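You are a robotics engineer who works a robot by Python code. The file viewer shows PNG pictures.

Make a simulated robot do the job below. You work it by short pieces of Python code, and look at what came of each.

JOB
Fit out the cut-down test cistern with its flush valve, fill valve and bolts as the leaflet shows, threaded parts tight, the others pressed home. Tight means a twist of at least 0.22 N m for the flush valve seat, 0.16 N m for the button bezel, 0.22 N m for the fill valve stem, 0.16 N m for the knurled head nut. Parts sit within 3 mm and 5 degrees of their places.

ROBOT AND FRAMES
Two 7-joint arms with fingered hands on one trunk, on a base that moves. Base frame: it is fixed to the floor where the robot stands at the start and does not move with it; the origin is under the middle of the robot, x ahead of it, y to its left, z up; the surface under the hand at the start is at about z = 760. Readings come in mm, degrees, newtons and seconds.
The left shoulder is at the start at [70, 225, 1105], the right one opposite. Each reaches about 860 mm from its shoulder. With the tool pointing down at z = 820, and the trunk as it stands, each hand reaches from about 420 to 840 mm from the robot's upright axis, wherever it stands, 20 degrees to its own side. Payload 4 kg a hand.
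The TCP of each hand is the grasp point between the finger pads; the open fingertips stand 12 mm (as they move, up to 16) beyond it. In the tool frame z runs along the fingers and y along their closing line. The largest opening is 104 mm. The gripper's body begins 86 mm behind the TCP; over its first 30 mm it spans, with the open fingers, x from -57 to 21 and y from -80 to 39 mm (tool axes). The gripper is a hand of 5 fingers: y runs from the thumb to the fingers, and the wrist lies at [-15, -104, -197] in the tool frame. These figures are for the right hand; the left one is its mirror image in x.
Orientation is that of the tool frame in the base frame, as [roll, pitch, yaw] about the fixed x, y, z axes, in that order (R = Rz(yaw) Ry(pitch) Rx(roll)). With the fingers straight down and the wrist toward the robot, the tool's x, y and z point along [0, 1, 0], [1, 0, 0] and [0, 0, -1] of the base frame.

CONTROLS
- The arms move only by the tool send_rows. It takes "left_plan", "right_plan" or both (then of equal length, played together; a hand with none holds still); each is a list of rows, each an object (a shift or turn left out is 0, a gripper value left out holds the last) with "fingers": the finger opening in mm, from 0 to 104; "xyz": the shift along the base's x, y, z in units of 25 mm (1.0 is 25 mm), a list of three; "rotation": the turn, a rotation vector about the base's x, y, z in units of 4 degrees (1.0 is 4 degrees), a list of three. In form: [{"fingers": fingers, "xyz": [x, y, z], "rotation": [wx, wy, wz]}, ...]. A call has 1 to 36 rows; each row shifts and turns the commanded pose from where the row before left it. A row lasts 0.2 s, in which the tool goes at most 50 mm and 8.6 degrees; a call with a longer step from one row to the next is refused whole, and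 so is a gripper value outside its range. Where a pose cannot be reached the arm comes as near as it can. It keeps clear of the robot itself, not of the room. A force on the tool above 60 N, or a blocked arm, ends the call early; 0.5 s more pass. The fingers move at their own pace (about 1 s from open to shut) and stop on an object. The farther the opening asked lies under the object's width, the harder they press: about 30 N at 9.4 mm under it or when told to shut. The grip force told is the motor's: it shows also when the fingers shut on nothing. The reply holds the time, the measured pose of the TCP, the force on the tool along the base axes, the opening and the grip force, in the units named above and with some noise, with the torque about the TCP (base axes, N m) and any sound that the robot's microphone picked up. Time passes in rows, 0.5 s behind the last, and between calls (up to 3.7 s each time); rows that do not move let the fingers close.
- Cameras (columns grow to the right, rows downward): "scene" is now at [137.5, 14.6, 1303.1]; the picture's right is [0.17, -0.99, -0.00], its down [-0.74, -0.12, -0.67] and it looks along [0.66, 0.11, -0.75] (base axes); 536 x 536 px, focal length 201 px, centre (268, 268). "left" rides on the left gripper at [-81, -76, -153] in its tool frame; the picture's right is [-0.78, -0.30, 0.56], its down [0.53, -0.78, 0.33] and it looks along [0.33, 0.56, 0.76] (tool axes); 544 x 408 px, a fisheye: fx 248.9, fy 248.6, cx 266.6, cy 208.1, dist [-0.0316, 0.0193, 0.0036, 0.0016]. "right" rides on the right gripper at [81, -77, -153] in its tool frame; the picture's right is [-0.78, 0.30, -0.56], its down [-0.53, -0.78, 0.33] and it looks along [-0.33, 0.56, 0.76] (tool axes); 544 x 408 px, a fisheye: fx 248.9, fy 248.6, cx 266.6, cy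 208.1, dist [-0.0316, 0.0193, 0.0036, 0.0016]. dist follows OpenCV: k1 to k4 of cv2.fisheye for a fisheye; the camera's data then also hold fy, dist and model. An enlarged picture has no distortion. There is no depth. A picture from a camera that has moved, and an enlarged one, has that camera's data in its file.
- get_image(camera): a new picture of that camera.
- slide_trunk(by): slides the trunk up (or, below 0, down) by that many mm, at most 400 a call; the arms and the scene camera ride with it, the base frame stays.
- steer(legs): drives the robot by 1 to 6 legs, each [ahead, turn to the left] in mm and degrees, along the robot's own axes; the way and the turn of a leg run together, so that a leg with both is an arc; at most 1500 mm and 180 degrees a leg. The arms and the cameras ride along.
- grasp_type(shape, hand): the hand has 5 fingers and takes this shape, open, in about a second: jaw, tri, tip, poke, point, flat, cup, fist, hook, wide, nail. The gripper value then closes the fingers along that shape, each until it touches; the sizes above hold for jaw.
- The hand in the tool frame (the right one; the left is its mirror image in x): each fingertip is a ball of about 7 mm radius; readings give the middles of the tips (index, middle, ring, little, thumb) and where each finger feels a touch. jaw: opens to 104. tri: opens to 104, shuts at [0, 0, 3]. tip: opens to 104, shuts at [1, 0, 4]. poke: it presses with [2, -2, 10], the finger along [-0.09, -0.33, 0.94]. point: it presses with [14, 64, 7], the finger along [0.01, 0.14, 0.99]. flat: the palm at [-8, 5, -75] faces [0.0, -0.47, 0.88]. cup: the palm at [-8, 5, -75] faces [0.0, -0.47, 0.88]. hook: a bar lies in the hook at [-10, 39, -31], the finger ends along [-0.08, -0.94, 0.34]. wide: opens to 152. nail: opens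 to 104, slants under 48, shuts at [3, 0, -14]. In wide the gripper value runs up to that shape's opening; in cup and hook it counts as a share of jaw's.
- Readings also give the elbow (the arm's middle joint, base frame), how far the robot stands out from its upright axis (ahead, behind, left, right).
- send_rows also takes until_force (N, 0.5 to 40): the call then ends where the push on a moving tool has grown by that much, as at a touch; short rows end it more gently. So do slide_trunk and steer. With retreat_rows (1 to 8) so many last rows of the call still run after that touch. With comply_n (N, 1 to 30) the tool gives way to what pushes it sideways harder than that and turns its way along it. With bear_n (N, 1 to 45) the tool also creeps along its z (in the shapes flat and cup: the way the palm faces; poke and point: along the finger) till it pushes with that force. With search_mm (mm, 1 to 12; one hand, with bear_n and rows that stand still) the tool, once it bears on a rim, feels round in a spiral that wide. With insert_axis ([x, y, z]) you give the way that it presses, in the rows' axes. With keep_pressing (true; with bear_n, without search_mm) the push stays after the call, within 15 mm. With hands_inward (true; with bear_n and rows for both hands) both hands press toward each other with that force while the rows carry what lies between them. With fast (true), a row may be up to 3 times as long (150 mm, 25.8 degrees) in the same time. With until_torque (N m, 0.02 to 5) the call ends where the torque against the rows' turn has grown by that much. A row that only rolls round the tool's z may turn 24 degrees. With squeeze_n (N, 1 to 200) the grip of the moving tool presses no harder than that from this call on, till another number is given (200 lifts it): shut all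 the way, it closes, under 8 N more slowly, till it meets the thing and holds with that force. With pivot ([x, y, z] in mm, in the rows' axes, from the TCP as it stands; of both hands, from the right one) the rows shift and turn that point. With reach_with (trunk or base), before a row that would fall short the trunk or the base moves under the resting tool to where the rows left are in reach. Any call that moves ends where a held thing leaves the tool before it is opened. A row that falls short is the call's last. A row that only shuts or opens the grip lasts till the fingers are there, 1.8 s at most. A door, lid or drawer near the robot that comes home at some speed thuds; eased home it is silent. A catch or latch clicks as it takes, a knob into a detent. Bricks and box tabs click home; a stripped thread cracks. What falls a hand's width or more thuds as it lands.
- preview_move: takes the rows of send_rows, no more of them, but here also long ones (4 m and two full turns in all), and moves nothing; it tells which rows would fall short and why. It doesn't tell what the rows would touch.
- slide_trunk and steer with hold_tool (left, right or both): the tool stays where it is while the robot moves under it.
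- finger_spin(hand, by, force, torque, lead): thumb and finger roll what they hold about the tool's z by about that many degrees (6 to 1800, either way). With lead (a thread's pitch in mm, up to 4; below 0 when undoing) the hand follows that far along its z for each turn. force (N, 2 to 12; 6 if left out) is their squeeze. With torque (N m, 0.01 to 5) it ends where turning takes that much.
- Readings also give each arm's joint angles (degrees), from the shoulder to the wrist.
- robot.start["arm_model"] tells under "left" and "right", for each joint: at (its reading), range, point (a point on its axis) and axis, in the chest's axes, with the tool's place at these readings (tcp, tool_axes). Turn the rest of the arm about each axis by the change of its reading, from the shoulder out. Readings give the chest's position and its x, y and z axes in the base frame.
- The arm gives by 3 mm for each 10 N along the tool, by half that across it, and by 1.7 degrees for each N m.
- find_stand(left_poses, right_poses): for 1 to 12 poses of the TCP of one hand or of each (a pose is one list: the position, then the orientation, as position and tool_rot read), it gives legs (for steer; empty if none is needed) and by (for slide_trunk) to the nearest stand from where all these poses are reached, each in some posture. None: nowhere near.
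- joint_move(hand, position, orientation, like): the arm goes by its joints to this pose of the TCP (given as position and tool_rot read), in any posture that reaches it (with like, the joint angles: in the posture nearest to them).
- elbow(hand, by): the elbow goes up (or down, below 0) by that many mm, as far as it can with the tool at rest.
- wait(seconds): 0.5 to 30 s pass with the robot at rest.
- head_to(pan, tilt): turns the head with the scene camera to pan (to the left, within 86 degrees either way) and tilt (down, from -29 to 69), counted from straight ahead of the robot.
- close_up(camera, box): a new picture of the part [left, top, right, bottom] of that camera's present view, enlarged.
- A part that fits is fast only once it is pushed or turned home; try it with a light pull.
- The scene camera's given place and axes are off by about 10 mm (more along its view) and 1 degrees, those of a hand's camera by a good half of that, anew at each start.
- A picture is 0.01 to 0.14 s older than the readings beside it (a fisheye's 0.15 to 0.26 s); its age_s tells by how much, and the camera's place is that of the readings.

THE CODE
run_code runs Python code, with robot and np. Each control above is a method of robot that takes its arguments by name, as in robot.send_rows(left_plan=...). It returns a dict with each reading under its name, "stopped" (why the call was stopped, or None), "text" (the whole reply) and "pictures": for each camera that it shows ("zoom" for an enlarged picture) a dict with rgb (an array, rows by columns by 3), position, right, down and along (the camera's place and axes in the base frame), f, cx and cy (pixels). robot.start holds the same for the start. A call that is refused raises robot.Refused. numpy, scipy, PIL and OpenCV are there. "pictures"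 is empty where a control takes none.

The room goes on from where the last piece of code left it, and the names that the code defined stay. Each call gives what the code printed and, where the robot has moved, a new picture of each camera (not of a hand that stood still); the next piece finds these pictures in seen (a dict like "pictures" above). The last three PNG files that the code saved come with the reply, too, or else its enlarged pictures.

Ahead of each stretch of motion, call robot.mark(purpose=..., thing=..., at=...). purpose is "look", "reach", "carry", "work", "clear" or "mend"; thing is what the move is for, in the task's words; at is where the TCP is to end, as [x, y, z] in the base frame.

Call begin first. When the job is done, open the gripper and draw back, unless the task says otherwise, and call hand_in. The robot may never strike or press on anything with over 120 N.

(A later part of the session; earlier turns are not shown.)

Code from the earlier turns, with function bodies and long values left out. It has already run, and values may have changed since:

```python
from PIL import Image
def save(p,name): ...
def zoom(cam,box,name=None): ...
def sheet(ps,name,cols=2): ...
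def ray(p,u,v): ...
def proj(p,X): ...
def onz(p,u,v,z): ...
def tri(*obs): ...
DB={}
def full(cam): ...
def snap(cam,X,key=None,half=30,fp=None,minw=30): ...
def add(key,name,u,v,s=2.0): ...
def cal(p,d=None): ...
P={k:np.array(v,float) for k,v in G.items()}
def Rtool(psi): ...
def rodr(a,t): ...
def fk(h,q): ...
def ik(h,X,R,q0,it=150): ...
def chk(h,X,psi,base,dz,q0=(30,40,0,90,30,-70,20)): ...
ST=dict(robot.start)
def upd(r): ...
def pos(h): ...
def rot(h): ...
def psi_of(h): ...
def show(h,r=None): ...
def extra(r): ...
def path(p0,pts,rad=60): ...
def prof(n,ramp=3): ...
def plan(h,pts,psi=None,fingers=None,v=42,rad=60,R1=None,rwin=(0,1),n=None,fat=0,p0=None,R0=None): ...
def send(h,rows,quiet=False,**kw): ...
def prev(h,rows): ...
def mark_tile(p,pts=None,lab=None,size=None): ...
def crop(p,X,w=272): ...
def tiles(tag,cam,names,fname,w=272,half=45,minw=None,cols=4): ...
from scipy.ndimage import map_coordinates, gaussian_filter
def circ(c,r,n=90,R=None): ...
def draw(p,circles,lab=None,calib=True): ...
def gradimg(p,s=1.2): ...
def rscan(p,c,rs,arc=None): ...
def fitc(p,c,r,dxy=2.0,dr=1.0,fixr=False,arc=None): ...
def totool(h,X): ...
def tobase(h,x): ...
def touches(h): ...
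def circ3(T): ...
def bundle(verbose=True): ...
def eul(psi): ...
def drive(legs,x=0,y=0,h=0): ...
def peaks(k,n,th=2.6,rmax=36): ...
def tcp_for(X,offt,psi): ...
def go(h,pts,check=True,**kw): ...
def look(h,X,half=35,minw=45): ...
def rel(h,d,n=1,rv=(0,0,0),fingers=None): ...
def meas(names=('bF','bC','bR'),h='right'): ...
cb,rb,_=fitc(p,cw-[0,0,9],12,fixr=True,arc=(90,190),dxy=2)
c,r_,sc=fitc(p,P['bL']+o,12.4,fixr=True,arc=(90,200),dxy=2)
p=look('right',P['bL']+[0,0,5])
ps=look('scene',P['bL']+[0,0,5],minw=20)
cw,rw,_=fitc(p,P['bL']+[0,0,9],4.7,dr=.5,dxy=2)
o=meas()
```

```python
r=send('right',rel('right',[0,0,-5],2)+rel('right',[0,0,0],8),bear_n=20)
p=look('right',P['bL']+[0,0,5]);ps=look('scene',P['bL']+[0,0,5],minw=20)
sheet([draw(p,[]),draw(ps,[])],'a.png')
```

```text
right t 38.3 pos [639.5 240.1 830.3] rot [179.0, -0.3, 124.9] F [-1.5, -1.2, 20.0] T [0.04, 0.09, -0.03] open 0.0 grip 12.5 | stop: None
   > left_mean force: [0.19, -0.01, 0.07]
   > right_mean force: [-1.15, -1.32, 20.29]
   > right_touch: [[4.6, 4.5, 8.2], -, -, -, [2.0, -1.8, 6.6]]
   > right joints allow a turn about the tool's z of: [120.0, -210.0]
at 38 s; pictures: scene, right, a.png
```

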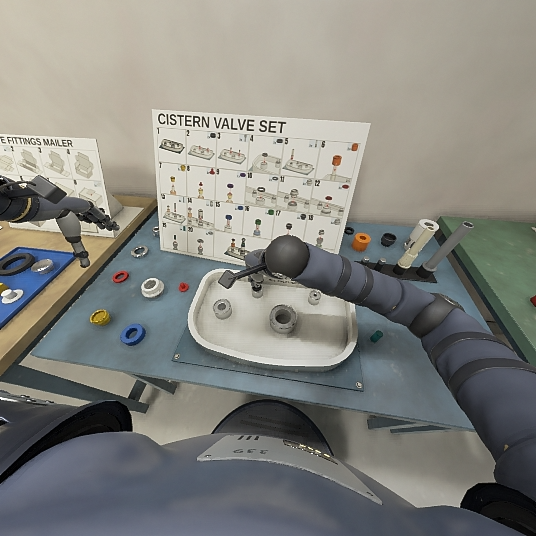

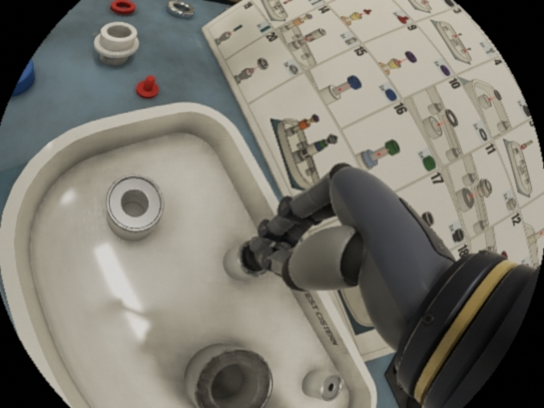

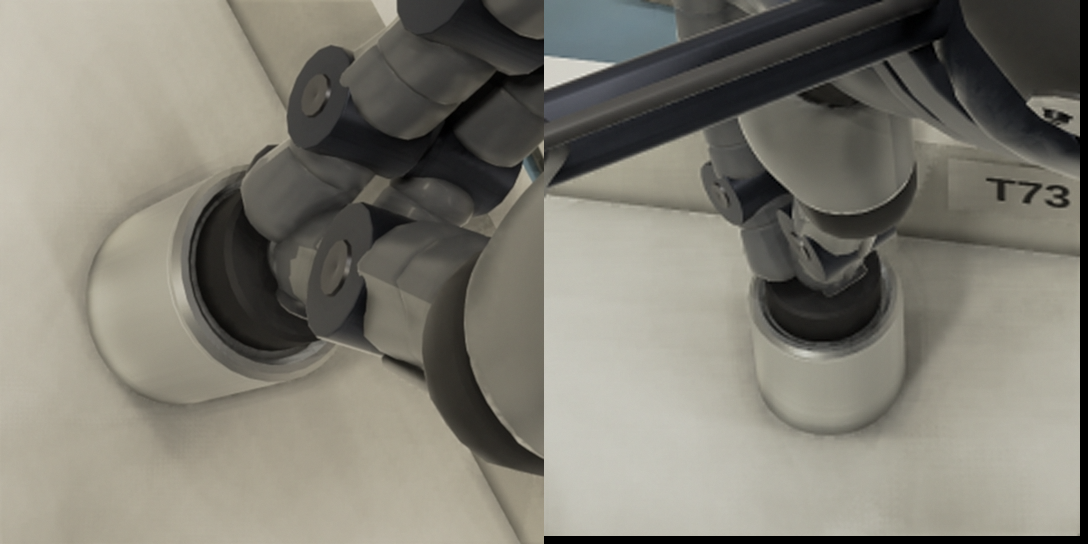

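```python
r=send('right',rel('right',[0,0,18],3)+[{'fingers':28}])
d=np.array([0,0,822.3-pos('right')[2]])
r=send('right',rel('right',d,3)+[{'fingers':0}]*4,squeeze_n=10)
r=send('right',rel('right',[0,0,3],2)+rel('right',[0,0,0],3))
p=look('right',P['bL']+[0,0,5]);ps=look('scene',P['bL']+[0,0,5],minw=20)
sheet([draw(p,[]),draw(ps,[])],'a.png')
```

```text
right t 40.0 pos [637.7 240.4 836.5] rot [179.9, 0.1, 124.9] F [0.1, 0.1, 0.7] T [0.0, 0.03, -0.01] open 28.6 grip 0.0 | stop: None
   > right joints allow a turn about the tool's z of: [120.0, -210.0]
right t 42.6 pos [638.5 238.6 823.6] rot [179.9, 0.1, 124.9] F [1.2, 0.6, 2.4] T [0.02, 0.04, 0.0] open 15.5 grip 4.7 | stop: None
   > left_mean force: [-0.18, -0.31, 0.27]
   > right_mean force: [1.06, 0.87, 1.9]
   > right_touch: [[6.9, 9.9, 6.4], [-5.6, 9.3, 6.5], -, -, [0.8, -11.2, 6.4]]
   > right joints allow a turn about the tool's z of: [120.0, -210.0]
right t 44.1 pos [638.2 240.1 827.2] rot [179.9, 0.1, 124.9] F [1.3, 1.2, 3.7] T [0.01, -0.01, -0.01] open 11.5 grip 8.7 | stop: None
   > left_mean force: [-0.11, -0.25, 0.09]
   > right_mean force: [0.7, 0.58, 1.93]
   > right_touch: [[6.8, 7.2, 5.7], [-4.7, 7.1, 8.1], -, -, [1.5, -12.0, 9.7]]
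   > right joints allow a turn about the tool's z of: [120.0, -210.0]
at 44 s; pictures: scene, right, a.png
```

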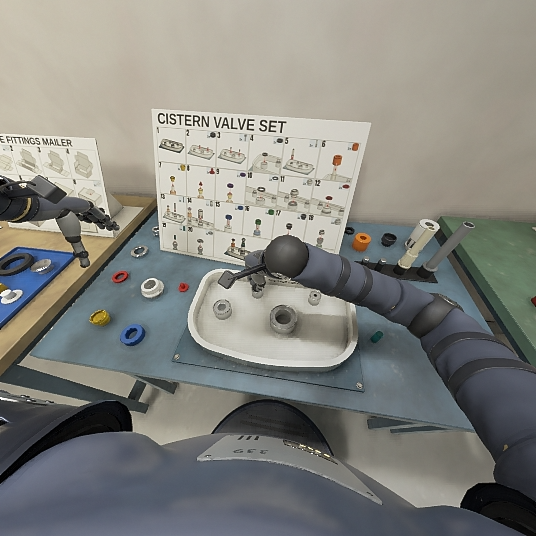

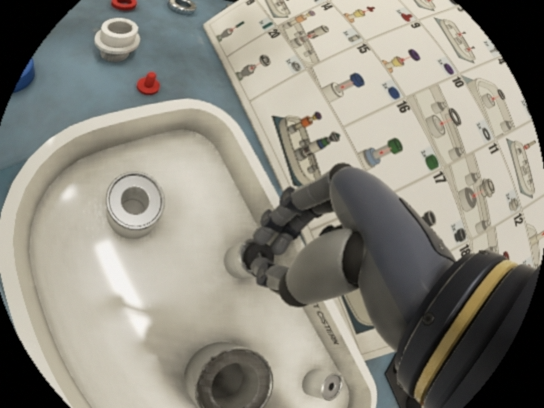

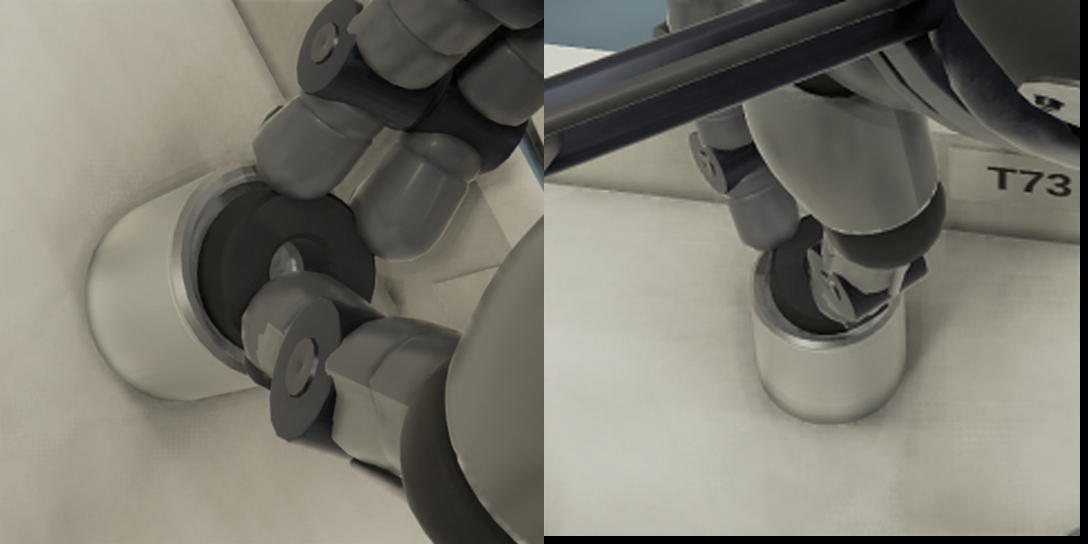

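```python
robot.mark(purpose='clear',thing='first rubber bolt washer',at=[638,240,850])
r=send('right',rel('right',[0,0,-3],2)+[{'fingers':30}]+rel('right',[0,0,24],3))
p=look('right',P['bL']+[0,0,5]);ps=look('scene',P['bL']+[0,0,5],minw=20)
cw,rw,_=fitc(p,P['bL']+[0,0,9.5],4.7,dr=.5,dxy=2);o=meas();print('washer-boss',cw-P['bL']-o,rw,totool('right',cw))
sheet([draw(p,[(cw,rw)]),draw(ps,[])],'a.png')
```

```text
right t 46.3 pos [639.2 239.  845.4] rot [179.9, 0.1, 124.9] F [-0.3, 0.1, 0.6] T [-0.02, -0.01, 0.01] open 32.1 grip 0.0 | stop: None
   > right joints allow a turn about the tool's z of: [120.0, -210.0]
boss offsets  [[0.6, 0.4], [1.1, -1.9], [1.4, -3.2]]
washer-boss [0.52 1.46 9.5 ] 4.728879760938414 [ 1.05  1.32 27.63]
at 46 s; pictures: scene, right, a.png
```

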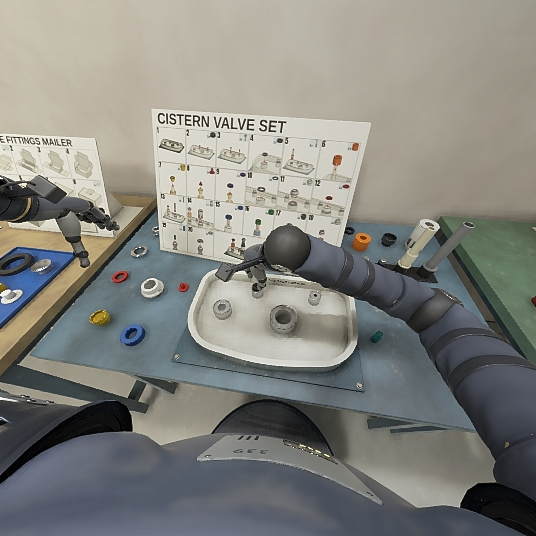

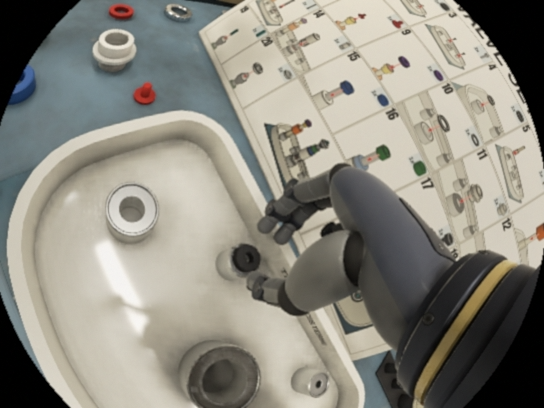

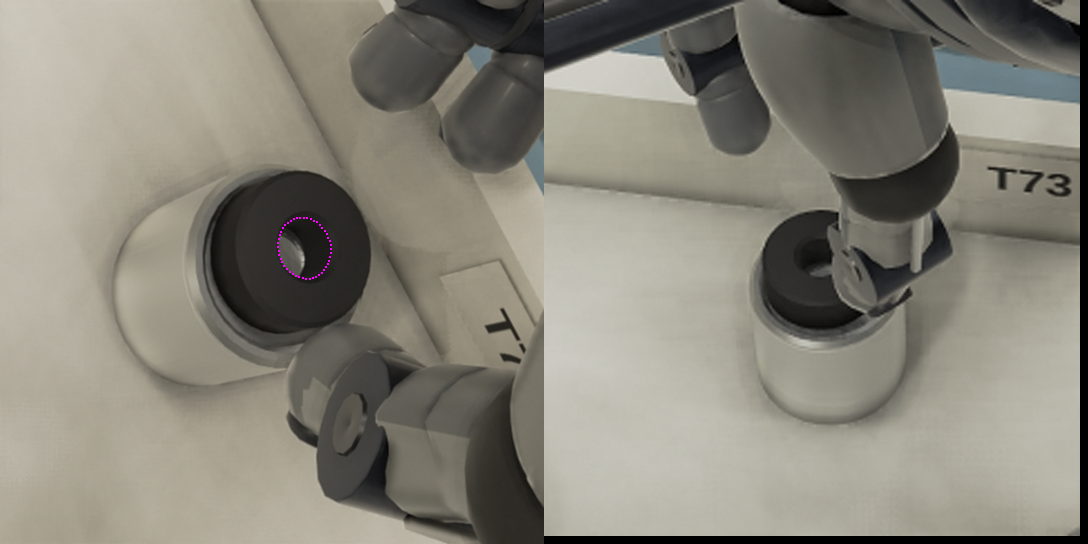

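```python
from scipy.optimize import minimize
def escore(q,I,c,r,arc=None,R=None,n=72):
    a=np.radians(np.linspace(*(arc or (0,360)),n,endpoint=False));D=np.stack([np.cos(a),np.sin(a),0*a],1)
    if R is not None: D=D@R.T
    m=proj(q,c+r*D);nn=proj(q,c+(r+.1)*D)-m;nn/=np.linalg.norm(nn,axis=1)[:,None];A=m-nn;B_=m+nn
    g=np.sqrt(sum((map_coordinates(i,[A[:,1],A[:,0]],order=1,mode='nearest')-map_coordinates(i,[B_[:,1],B_[:,0]],order=1,mode='nearest'))**2 for i in I))
    return np.sqrt(g+.5).mean()
def big(p,X,w=200,k=3,gamma=.6,circles=()):
    q=crop(p,X,w);im=(255*(np.asarray(q['rgb'])/255.)**gamma).astype('uint8')
    q=dict(q);q['rgb']=np.asarray(Image.fromarray(im).resize((im.shape[1]*k,im.shape[0]*k),Image.BICUBIC));q['f']=q['f']*k;q['cx']=(q['cx']+.5)*k-.5;q['cy']=(q['cy']+.5)*k-.5
    return draw(q,list(circles))
cb,_,_=fitc(p,P['bL']+[0,0,1.0],15.3,fixr=True,arc=(80,215));print('rim hand',cb-P['bL'])
cbs,_,_=fitc(ps,P['bL']+[0,0,1.0],15.3,fixr=True,arc=(110,260));print('rim scene',cbs-P['bL'])
sheet([big(p,P['bL']+[0,0,5],260,2,circles=[(cb,15.3),(cb+[0,0,7.5],12),(cb+[0,0,8],4.7)]),big(ps,P['bL']+[0,0,5],260,2,circles=[(cbs,15.3),(cbs+[0,0,7.5],12),(cbs+[0,0,8],4.7)])],'a.png')
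```

```text
rim hand [ 2.44 -2.16  1.  ]
rim scene [ 0.49 -1.68  1.  ]
at 46 s; pictures: a.png
```

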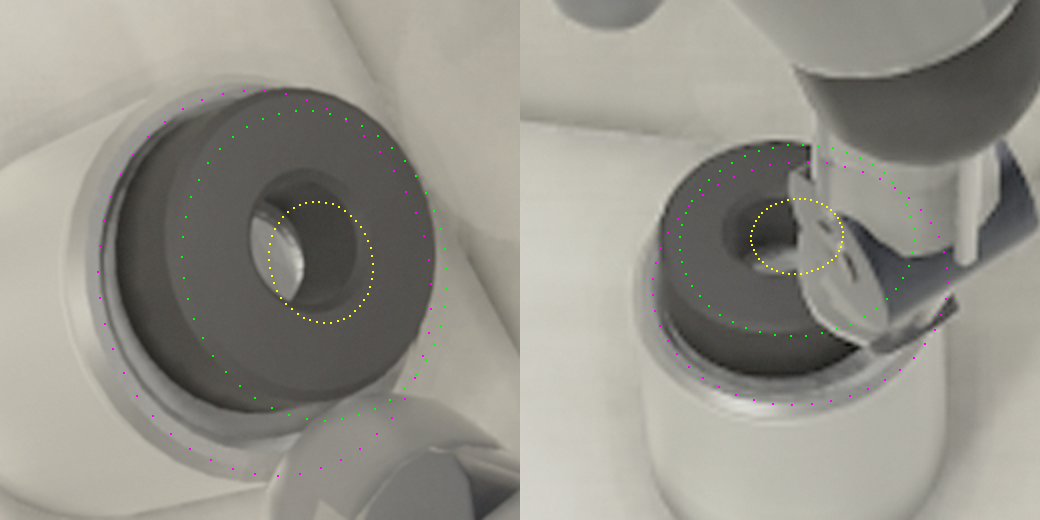

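```python
T=tcp_for(P['wA'],[0,.8,0],0);T[2]=773
robot.mark(purpose='reach',thing='second rubber bolt washer',at=[float(x) for x in T])
go('right',[pos('right')+[0,-10,40],T+[-10,20,105],T+[0,0,25]],psi=0,fingers=42,rad=60,rwin=(0.05,.85))
p=look('right',P['wA']);c,r_,sc=fitc(p,P['wA'],12,dxy=3,dr=.5);print(c-P['wA'],r_,sc,totool('right',c))
sheet([draw(p,[(c,r_)])],'a.png',1)
```

```text
right t 50.0 pos [ 714.1 -240.   797.4] rot [-179.8, -0.1, 90.2] F [0.7, 0.1, -0.2] T [0.02, -0.02, 0.02] open 43.0 grip 0.1 | stop: None
   > right joints allow a turn about the tool's z of: [140.0, -190.0]
   q [36.6, 74.5, -41.3, 110.6, 57.3, -59.3, 34.5] elbow [331.3, -390.0, 997.0] chest z 1066.5
[-0.34  1.92  0.  ] 11.97178332459048 5.35384128176418 [-0.28  1.83 27.4 ]
at 50 s; pictures: scene, right, a.png
```

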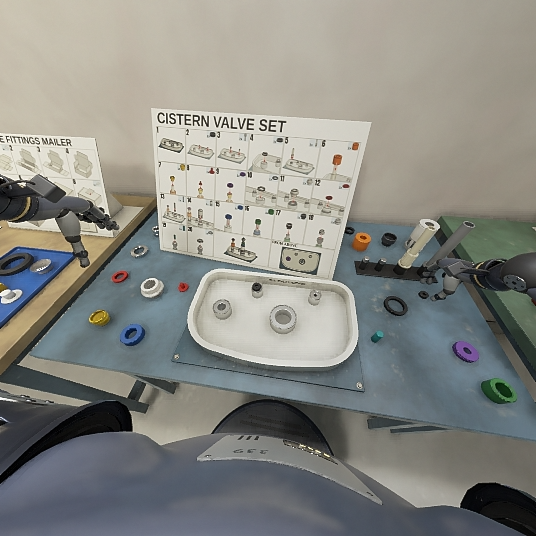

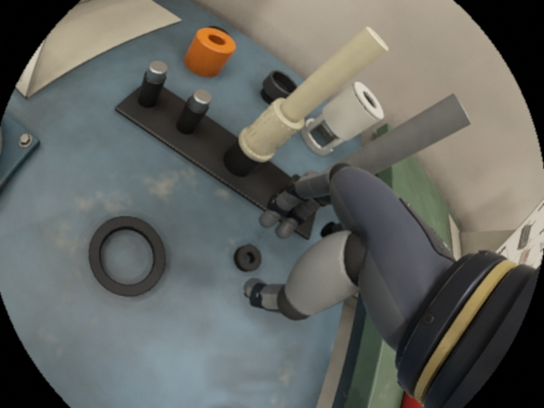

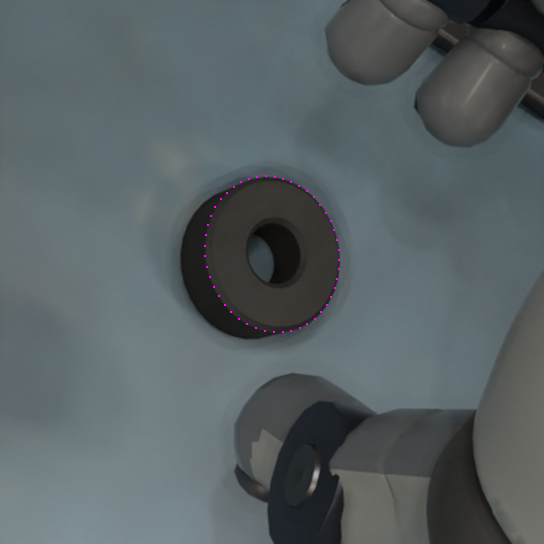

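```python
for n,X,hf in (('stemlow',[802,-195,825],55),('tubelow',[803,-271,805],40),('cagefull',[931,-277,815],65),('bolt1',P['bolt1'],30),('bolt2',P['bolt2'],30),('cup',P['cup'],35),('orange',P['orange'],40),('gask',P['gask'],40),('stemtop',P['stemtop'],25)):
    DB['t8_right_'+n]=look('right',X,half=hf)
DB['t8_scene_bL']=look('scene',P['bL']+[0,0,5],half=20,minw=15)
def close(h,sq,tmax=12):
    r=send(h,[{'fingers':0}]*5,squeeze_n=sq,quiet=True)
    for k in range(3):
        if ST[h+'_finger_force']>0.85*min(sq,28): break
        r=send(h,[{'fingers':0}]*2,quiet=True)
    show(h);extra(r);return r
r=send('right',rel('right',[1.5,-.8,-14],2)+rel('right',[0,0,-14],4),until_force=2)
close('right',12);print(circ3(touches('right')))
p=look('right',P['wA']);c,r_,sc=fitc(p,P['wA'],4.7,dxy=3,dr=.5);print(r_,sc,totool('right',c))
sheet([draw(p,[(c,r_)]),big(DB['t8_scene_bL'],P['bL']+[0,0,3],536,1)],'a.png',2)
```

```text
right t 52.2 pos [ 716.1 -242.   772.5] rot [-179.8, 0.0, 90.2] F [-0.6, -0.6, 0.9] T [-0.03, -0.01, 0.0] open 43.1 grip 0.1 | stop: stopped in row 6 (right hand): the force on the tool changed by as much as was asked; the commanded pose now lies on the row's line, as far along as the tool got
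   > right_touch: [-, [-13.7, 26.2, 12.6], -, -, -]
   > right joints allow a turn about the tool's z of: [140.0, -190.0]
   > stopped in row 6 (right hand): the force on the tool changed by as much as was asked; the commanded pose now lies on the row's line, as far along as the tool got
right t 54.3 pos [ 715.9 -242.   772.8] rot [-179.8, 0.0, 90.2] F [-0.6, 0.3, 2.0] T [-0.03, 0.04, 0.01] open 16.3 grip 11.5 | stop: None
   > left_mean force: [0.06, 0.13, 0.24]
   > right_mean force: [-0.06, -0.3, 1.19]
   > right_touch: [[5.8, 8.9, 3.2], [-6.8, 8.5, 4.3], -, -, [0.8, -12.8, 2.9]]
   > right joints allow a turn about the tool's z of: [140.0, -190.0]
(array([-0.19, -1.15]), np.float64(11.695309063677346))
4.650989464669873 4.389664152652565 [-0.09  0.44  2.8 ]
at 54 s; pictures: scene, right, a.png
```

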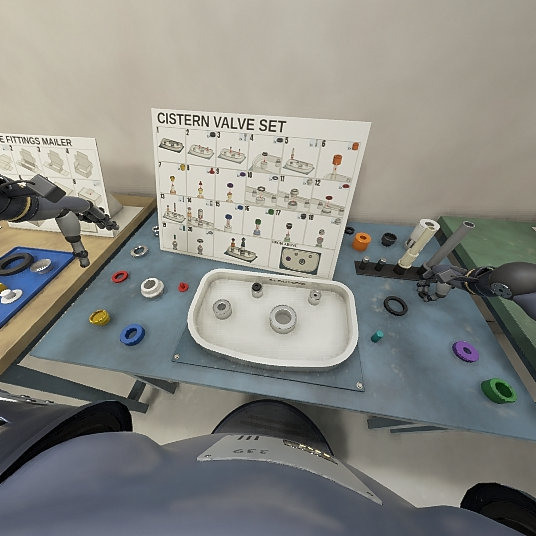

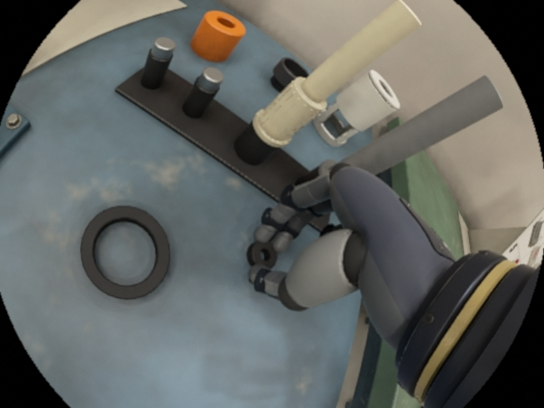

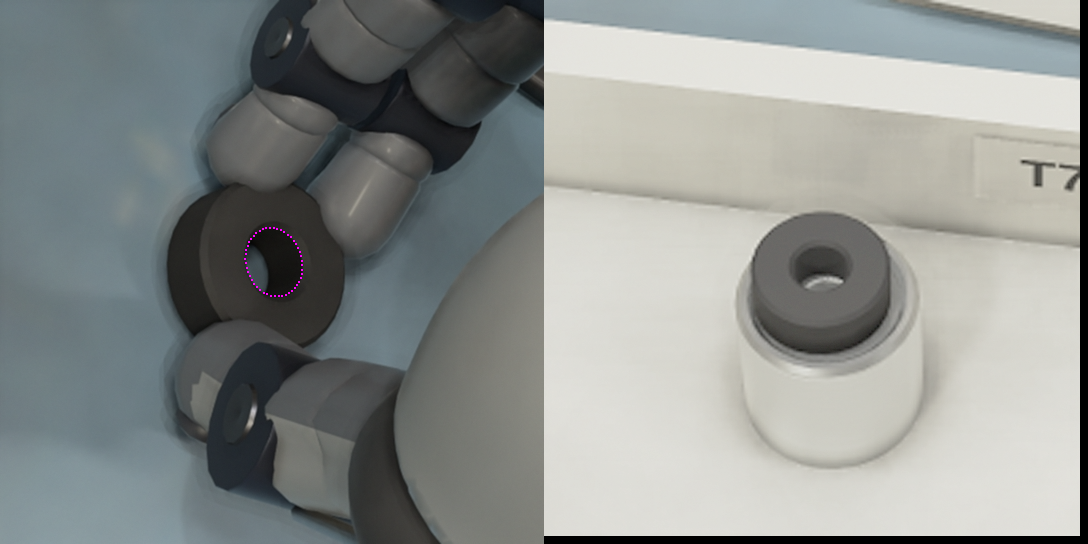

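```python
T=tcp_for(P['bR'],[-.1,0,12.5],20)
robot.mark(purpose='carry',thing='second rubber bolt washer',at=[float(x) for x in T])
go('right',[pos('right')+[-8,0,100],T+[0,0,55],T+[0,0,16]],psi=20,rad=55,rwin=(0.2,.85))
p=look('right',P['bR']+[0,0,12]);ps=look('scene',P['bR']+[0,0,10],minw=20)
cw,rw,_=fitc(p,tobase('right',[0,.3,2.8]),4.7,dr=.5);print('washer',cw,rw,totool('right',cw))
o=meas(('bF','bC'))
c,r_,sc=fitc(p,P['bR']+o,12.6,fixr=True,arc=(70,200),dxy=2);print('bR',c-P['bR'],sc)
print('shift',c-cw,P['bR']+o-cw)
sheet([big(p,P['bR']+[0,0,8],272,2,circles=[(cw,rw),(c,12.6)]),draw(ps,[(P['bR'],12.6)])],'a.png')
```

```text
right t 57.4 pos [640.   82.8 833.8] rot [180.0, -0.1, 109.6] F [-0.2, 0.2, 0.4] T [0.02, 0.02, -0.03] open 16.0 grip 11.8 | stop: None
   > right_touch: [[6.1, 9.5, 4.2], [-5.7, 10.3, 4.4], -, -, [-1.4, -12.3, 3.1]]
   > right joints allow a turn about the tool's z of: [100.0, -230.0]
   q [53.2, 33.5, -58.9, 130.4, 38.0, -95.4, 54.8] elbow [495.4, -245.3, 908.1] chest z 1067.0
washer [639.9   82.02 831.  ] 4.679289888030173 [-0.7  -0.36  2.8 ]
boss offsets  [[2.1, 1.3], [2.5, 1.8]]
bR [0.51 1.08 0.  ] 6.085710261446776
shift [ -0.55  -0.71 -22.71] [  1.24  -0.19 -22.71]
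at 57 s; pictures: scene, right, a.png
```

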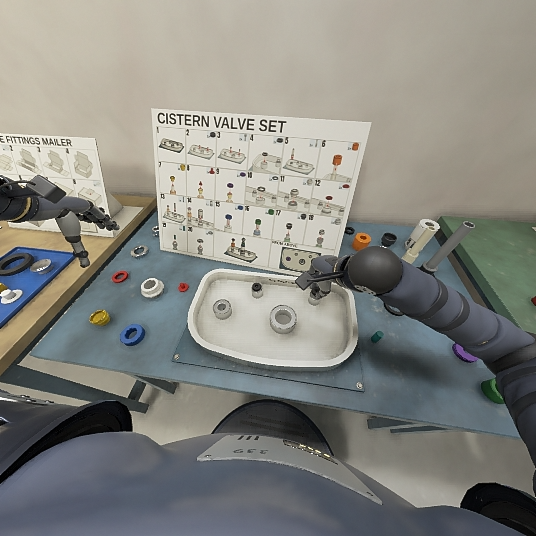

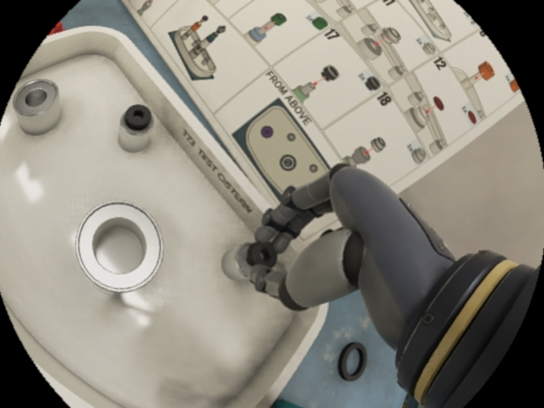

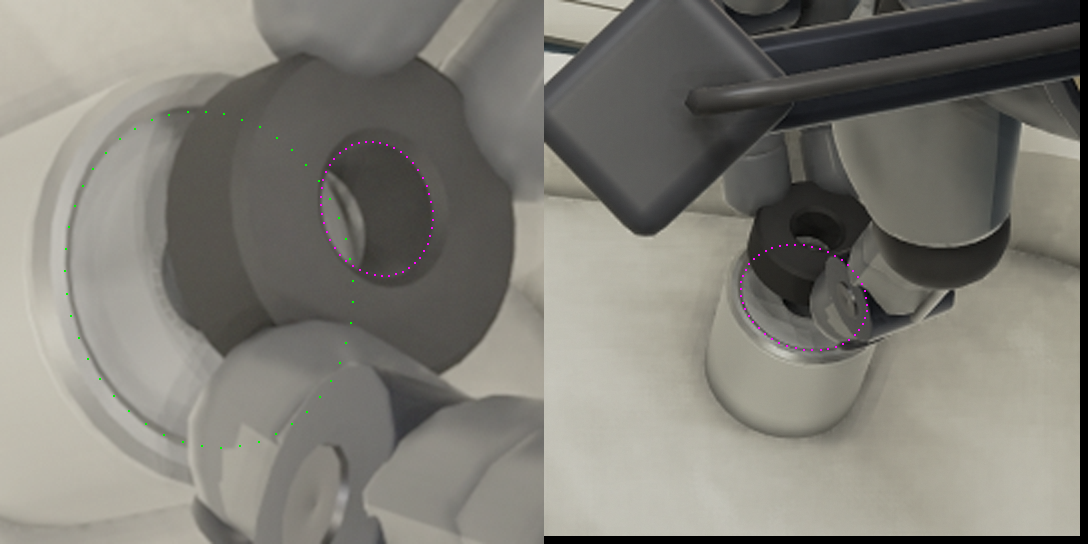

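```python
r=send('right',rel('right',[-.7,-.1,-7],2)+rel('right',[0,0,-10],4),until_force=4)
p=look('right',P['bR']+[0,0,5]);ps=look('scene',P['bR']+[0,0,5],half=20,minw=15)
sheet([big(p,P['bR']+[0,0,3],272,2),big(ps,P['bR']+[0,0,3],268,2)],'a.png')
```

```text
right t 59.4 pos [640.   80.  821.7] rot [179.9, -0.1, 109.6] F [-0.2, -0.7, 1.9] T [-0.03, -0.03, -0.01] open 16.3 grip 11.6 | stop: stopped in row 6 (right hand): the force on the tool changed by as much as was asked; the commanded pose now lies on the row's line, as far along as the tool got
   > right_touch: [[6.2, 10.2, 4.4], [-6.8, 10.1, 5.6], -, -, [-0.3, -12.3, 2.9]]
   > right joints allow a turn about the tool's z of: [100.0, -230.0]
   > stopped in row 6 (right hand): the force on the tool changed by as much as was asked; the commanded pose now lies on the row's line, as far along as the tool got
at 59 s; pictures: scene, right, a.png
```

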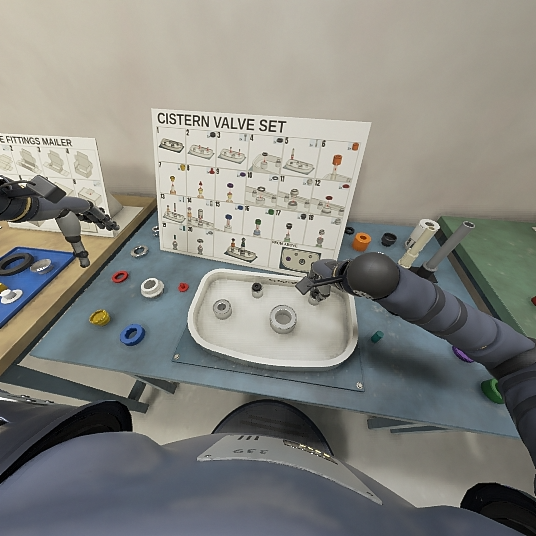

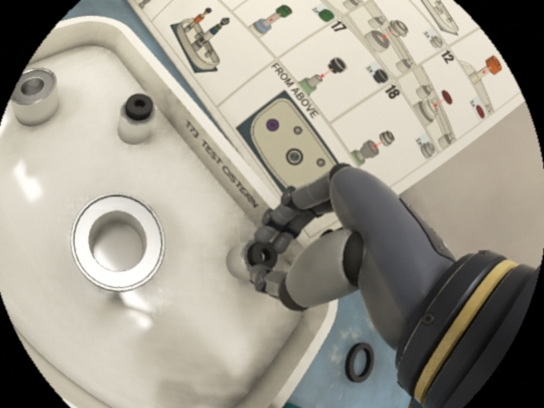

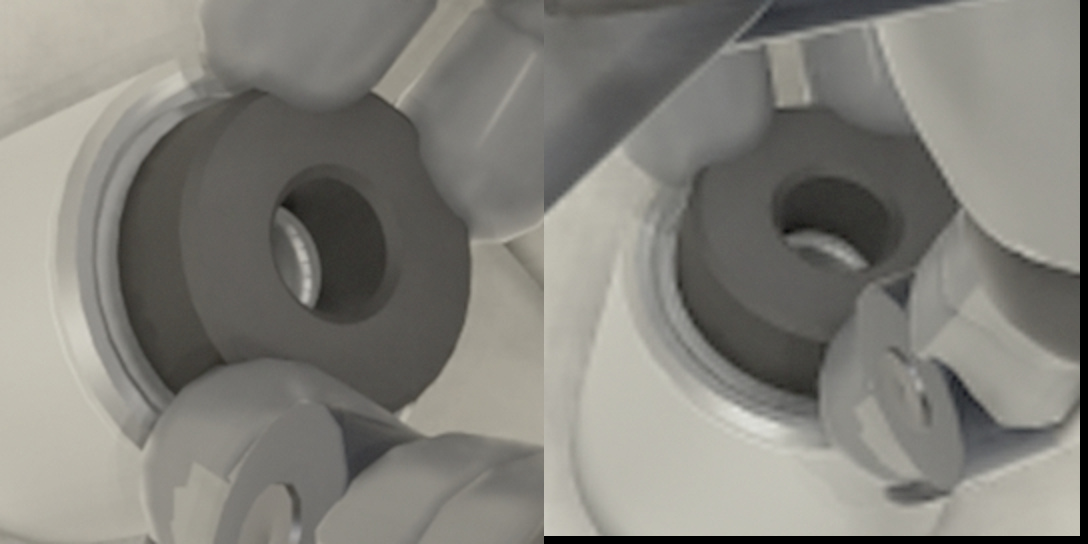

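```python
robot.mark(purpose='clear',thing='second rubber bolt washer',at=[640,80,850])
r=send('right',[{'fingers':30}]+rel('right',[0,0,26],3))
p=look('right',P['bR']+[0,0,5]);ps=look('scene',P['bR']+[0,0,5],half=20,minw=15)
def stack(c,prof): return [(np.array([c[0],c[1],z]),r) for z,r in prof]
b1=DB['t8_right_bolt1'];b2=DB['t8_right_bolt2']
c,r_,_=fitc(b2,P['bolt2'],7.5,dxy=3);print(c-P['bolt2'],r_)
sheet([big(p,P['bR']+[0,0,3],272,2),big(ps,P['bR']+[0,0,3],268,2),big(b2,P['bolt2']-[0,0,20],544,1,circles=stack(c,[(810.2,r_),(798,8),(798,10),(764,10)])),big(DB['t8_right_stemlow'],[802,-195,825],544,1,gamma=1,circles=stack([802,-194],[(850,14),(810,14),(806,18),(800,15),(764,15)]))],'a.png')
```

```text
right t 61.5 pos [639.3  80.3 847.4] rot [179.9, -0.1, 109.6] F [0.1, -0.1, 0.3] T [-0.02, -0.02, 0.02] open 31.2 grip 0.1 | stop: None
   > right joints allow a turn about the tool's z of: [100.0, -230.0]
[0.78 2.09 0.  ] 8.61491767018363
at 61 s; pictures: scene, right, a.png
```

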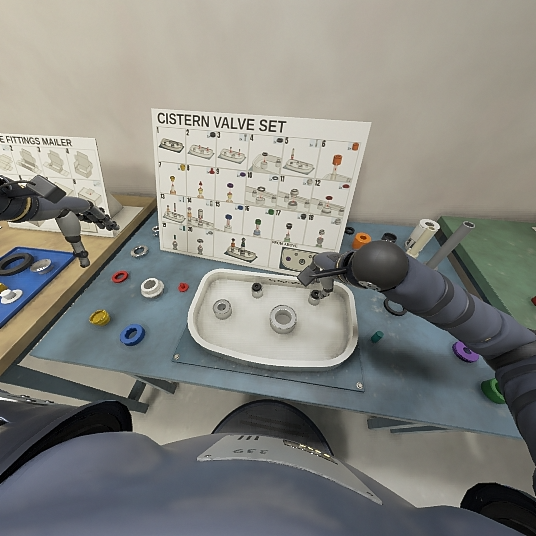

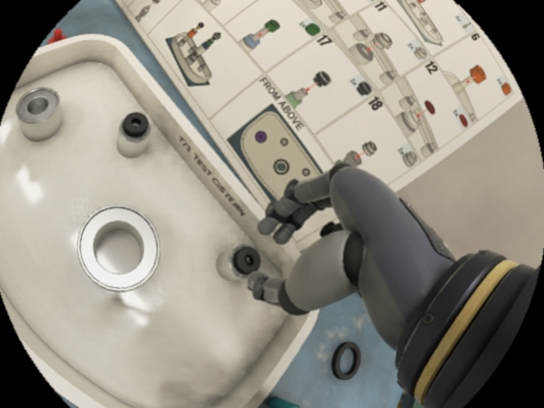

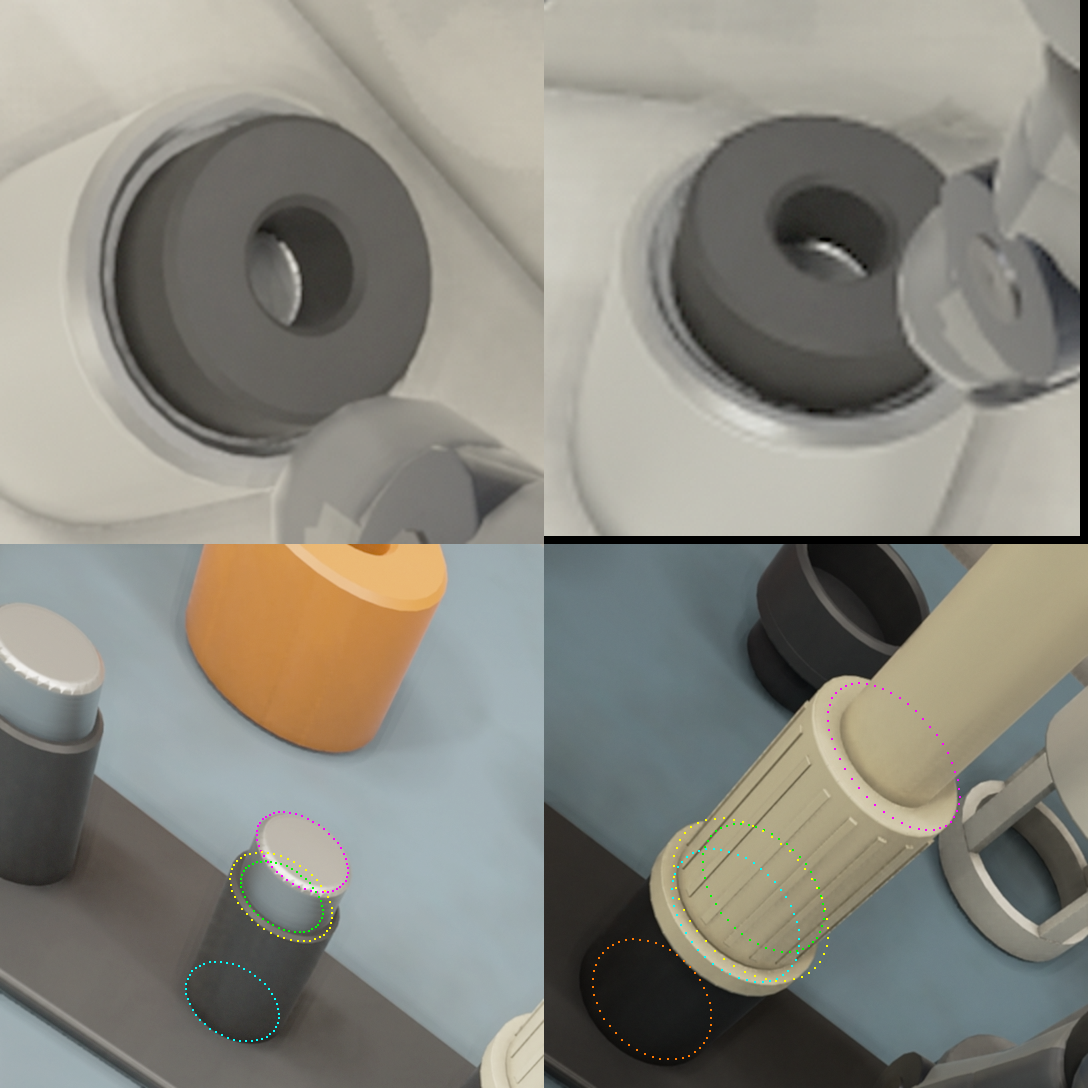

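```python
T=np.array([799,-78.5,810.0])
robot.mark(purpose='reach',thing='first bolt',at=[float(x) for x in T])
go('right',[(690,-45,880),T+[0,0,62],T+[0,0,26]],psi=0,fingers=36,rad=60)
p=look('right',P['bolt1'],half=25);c,r_,sc=fitc(p,P['bolt1']-[0,0,.7],8.8,dxy=3,dr=.5);print(c-P['bolt1'],r_,sc,totool('right',c))
ps=look('scene',tobase('right',[0,-20,-90]),half=150)
sheet([draw(p,[(c,r_)]),draw(ps,[])],'a.png',2)
```

```text
right t 63.7 pos [799.5 -77.1 837.1] rot [179.8, 0.0, 90.1] F [-0.1, 0.6, -0.5] T [0.0, 0.01, -0.03] open 36.3 grip 0.2 | stop: None
   > right joints allow a turn about the tool's z of: [150.0, -140.0]
   q [55.7, 42.6, -48.9, 102.5, 42.1, -82.8, 43.0] elbow [475.8, -290.7, 933.9] chest z 1066.4
[ 0.96  1.67 -0.7 ] 8.59540639585048 7.072597239349651 [-0.08  0.36 27.6 ]
at 64 s; pictures: scene, right, a.png
```

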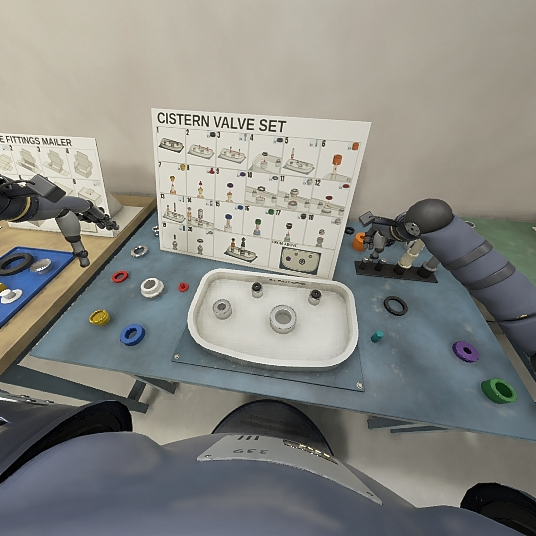

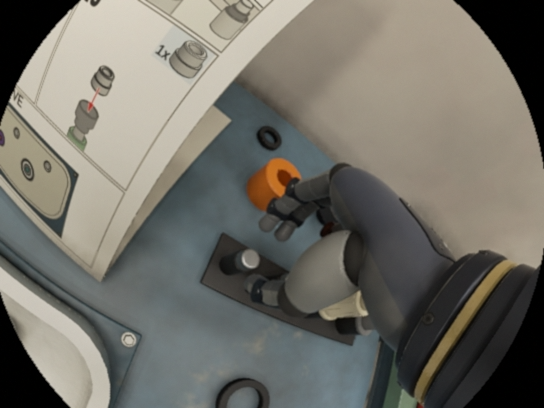

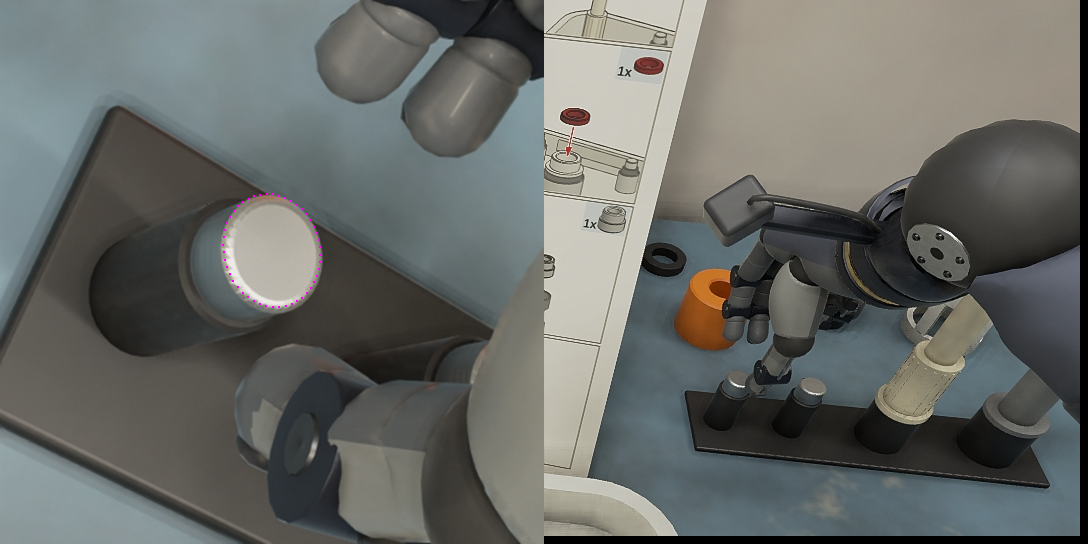

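```python
DB['t9_right_full']=full('right');DB['t9_scene_full']=full('scene')
for n,hf in (('ring4',30),('orange',40)): DB['t9_right_'+n]=look('right',P[n],half=hf)
r=send('right',rel('right',[0,0,-11],1)+rel('right',[.3,0,-12],1)+rel('right',[0,0,809.7-pos('right')[2]+23],1))
close('right',18);print(circ3(touches('right')))
p=look('right',P['bolt1'],half=25);c,r_,sc=fitc(p,P['bolt1']-[0,0,.7],8.8,dxy=3,dr=.5);print(c-P['bolt1'],r_,sc,totool('right',c))
sheet([draw(p,[(c,r_)])],'a.png',1)
```

```text
right t 64.7 pos [799.5 -79.3 809.5] rot [179.8, 0.1, 90.1] F [-0.2, -0.1, 0.5] T [0.02, -0.05, 0.0] open 36.3 grip 0.0 | stop: None
   > right joints allow a turn about the tool's z of: [150.0, -150.0]
right t 68.7 pos [799.2 -79.4 809.8] rot [179.7, 0.1, 90.1] F [-0.5, -1.4, 0.1] T [0.02, 0.0, 0.02] open 9.8 grip 12.5 | stop: None
   > left_mean force: [0.07, -0.13, 0.01]
   > right_mean force: [-0.65, -0.22, 0.24]
   > right_touch: [[5.9, 8.0, 3.5], [-5.5, 8.9, 4.5], -, -, [0.0, -7.5, 2.8]]
   > right joints allow a turn about the tool's z of: [150.0, -150.0]
(array([-0.35,  1.51]), np.float64(9.012195161939456))
[ 1.32 -0.81 -0.7 ] 8.529295821351997 5.81664262424381 [-0.26  1.12  0.31]
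at 69 s; pictures: scene, right, a.png
```

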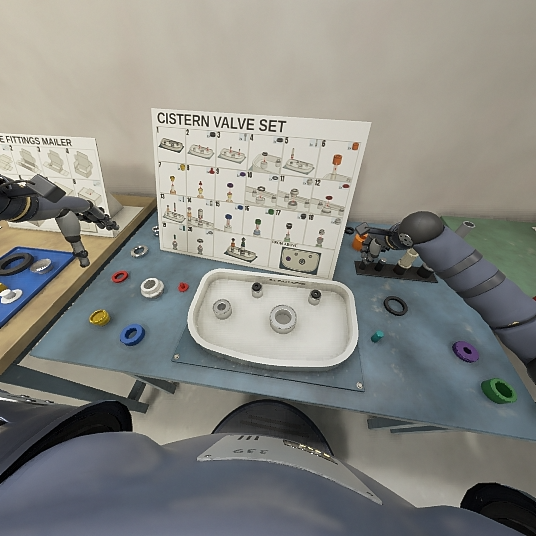

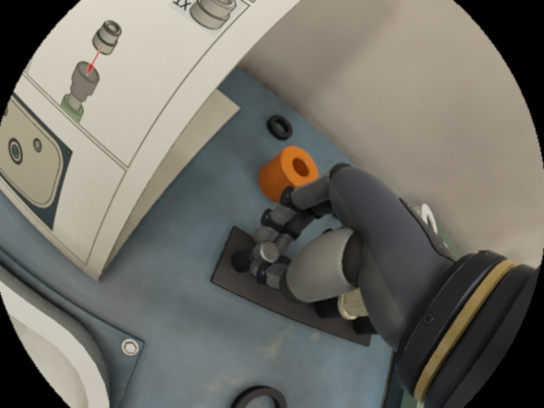

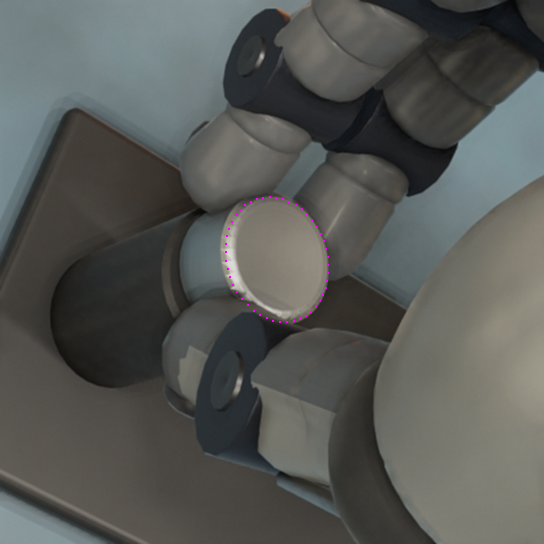

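```python
def close(h,sq,n=5):
    r=send(h,[{'fingers':0}]*n,squeeze_n=sq,quiet=True)
    if ST[h+'_finger_force']<0.6*min(sq,15): r=send(h,[{'fingers':0}]*3,quiet=True)
    show(h);extra(r);return r
T=tcp_for([638.2,240.7,818.5],[-.3,1.3,45],35)
robot.mark(purpose='carry',thing='first bolt',at=[float(T[0]),float(T[1]),831.0])
p0=pos('right')
go('right',[p0+[0,0,78],(700,-50,895),T+[0,0,35],T+[0,0,7]],psi=35,rad=[32,60,30],rwin=(0.25,.9),v=38)
p=look('right',[638,240,830],half=35);ps=look('scene',[638,240,835],half=35,minw=15)
sheet([draw(p,[(P['bL']+[0,0,10],4.7)]),draw(ps,[(P['bL']+[0,0,10],4.7)])],'a.png',2)
```

```text
right t 72.4 pos [636.2 242.5 871. ] rot [-179.6, -0.2, 125.3] F [0.5, -0.1, -1.1] T [-0.01, 0.0, 0.0] open 10.8 grip 18.1 | stop: None
   > right_touch: [[6.0, 9.2, 3.5], [-7.4, 8.5, 2.5], -, -, [1.1, -7.4, 3.0]]
   > right joints allow a turn about the tool's z of: [120.0, -190.0]
   q [66.9, 9.4, -68.4, 113.2, 43.3, -93.0, 52.3] elbow [567.0, -117.9, 947.1] chest z 1068.7
at 72 s; pictures: scene, right, a.png
```

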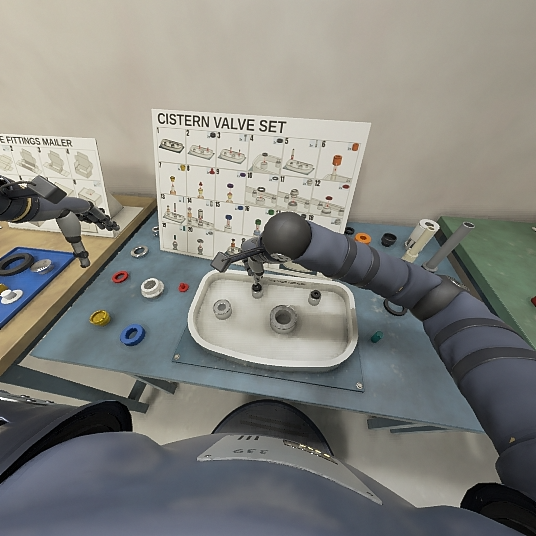

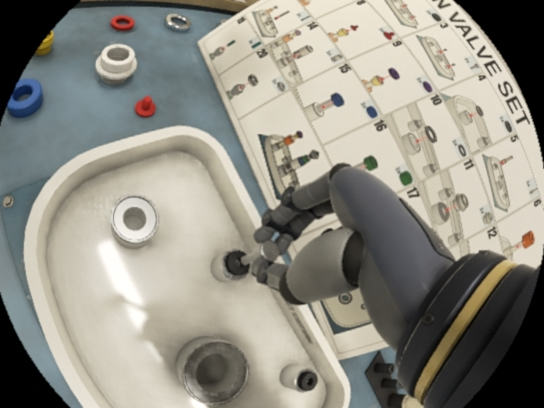

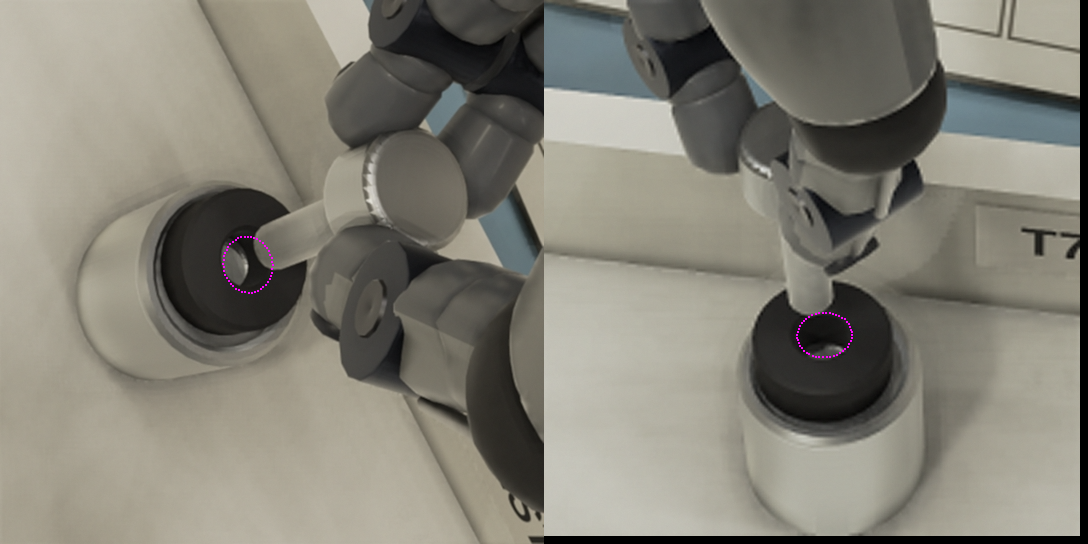

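```python
q,qs=cal(p),cal(ps)
tip,e1=tri((q,272,247),(qs,267,297));hole,e2=tri((q,246,259),(qs,278,334));print(tip,e1,hole,e2,hole-tip,totool('right',tip))
ch,rh,_=fitc(p,tobase('right',[-.3,1.1,.3]),8.6,dxy=2,dr=.3);print('head',ch,totool('right',ch))
for L in (38,40,42,44,46): 
    t=onz(q,272,247,pos('right')[2]-L);print(L,t,totool('right',t),onz(q,246,259,818.5)-t,onz(qs,278,334,818.5)-onz(qs,267,297,t[2]))
cw,rw,_=fitc(p,[638.5,241.5,818.5],5.5,dxy=2,dr=.3);print(cw,rw)
sheet([big(p,[638,241,824],272,2,circles=[(cw,rw)]),big(ps,[638,241,824],268,2)],'a.png')
```

```text
[637.42 242.41 829.78] [0.1, 0.1] [639.21 241.46 816.82] [0.1, 0.1] [  1.79  -0.95 -12.96] [-0.92  1.23 41.21]
head [639.04 243.37 870.69] [-0.93  2.82  0.29]
38 [635.47 242.85 833.  ] [ 0.58 -0.13 38.  ] [  2.71  -1.14 -14.5 ] [  2.9   -0.66 -14.5 ]
40 [636.6  242.61 831.  ] [-0.28  0.67 40.  ] [  1.58  -0.9  -12.5 ] [  1.48  -1.03 -12.5 ]
42 [637.73 242.37 829.  ] [-1.14  1.47 41.99] [  0.45  -0.66 -10.5 ] [  0.05  -1.4  -10.5 ]
44 [638.87 242.13 827.  ] [-2.    2.27 43.98] [-0.69 -0.41 -8.5 ] [-1.37 -1.77 -8.5 ]
46 [640.   241.89 825.  ] [-2.85  3.07 45.97] [-1.82 -0.17 -6.5 ] [-2.79 -2.14 -6.5 ]
[639.06 241.78 818.5 ] 5.4602145988059
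at 72 s; pictures: a.png
```

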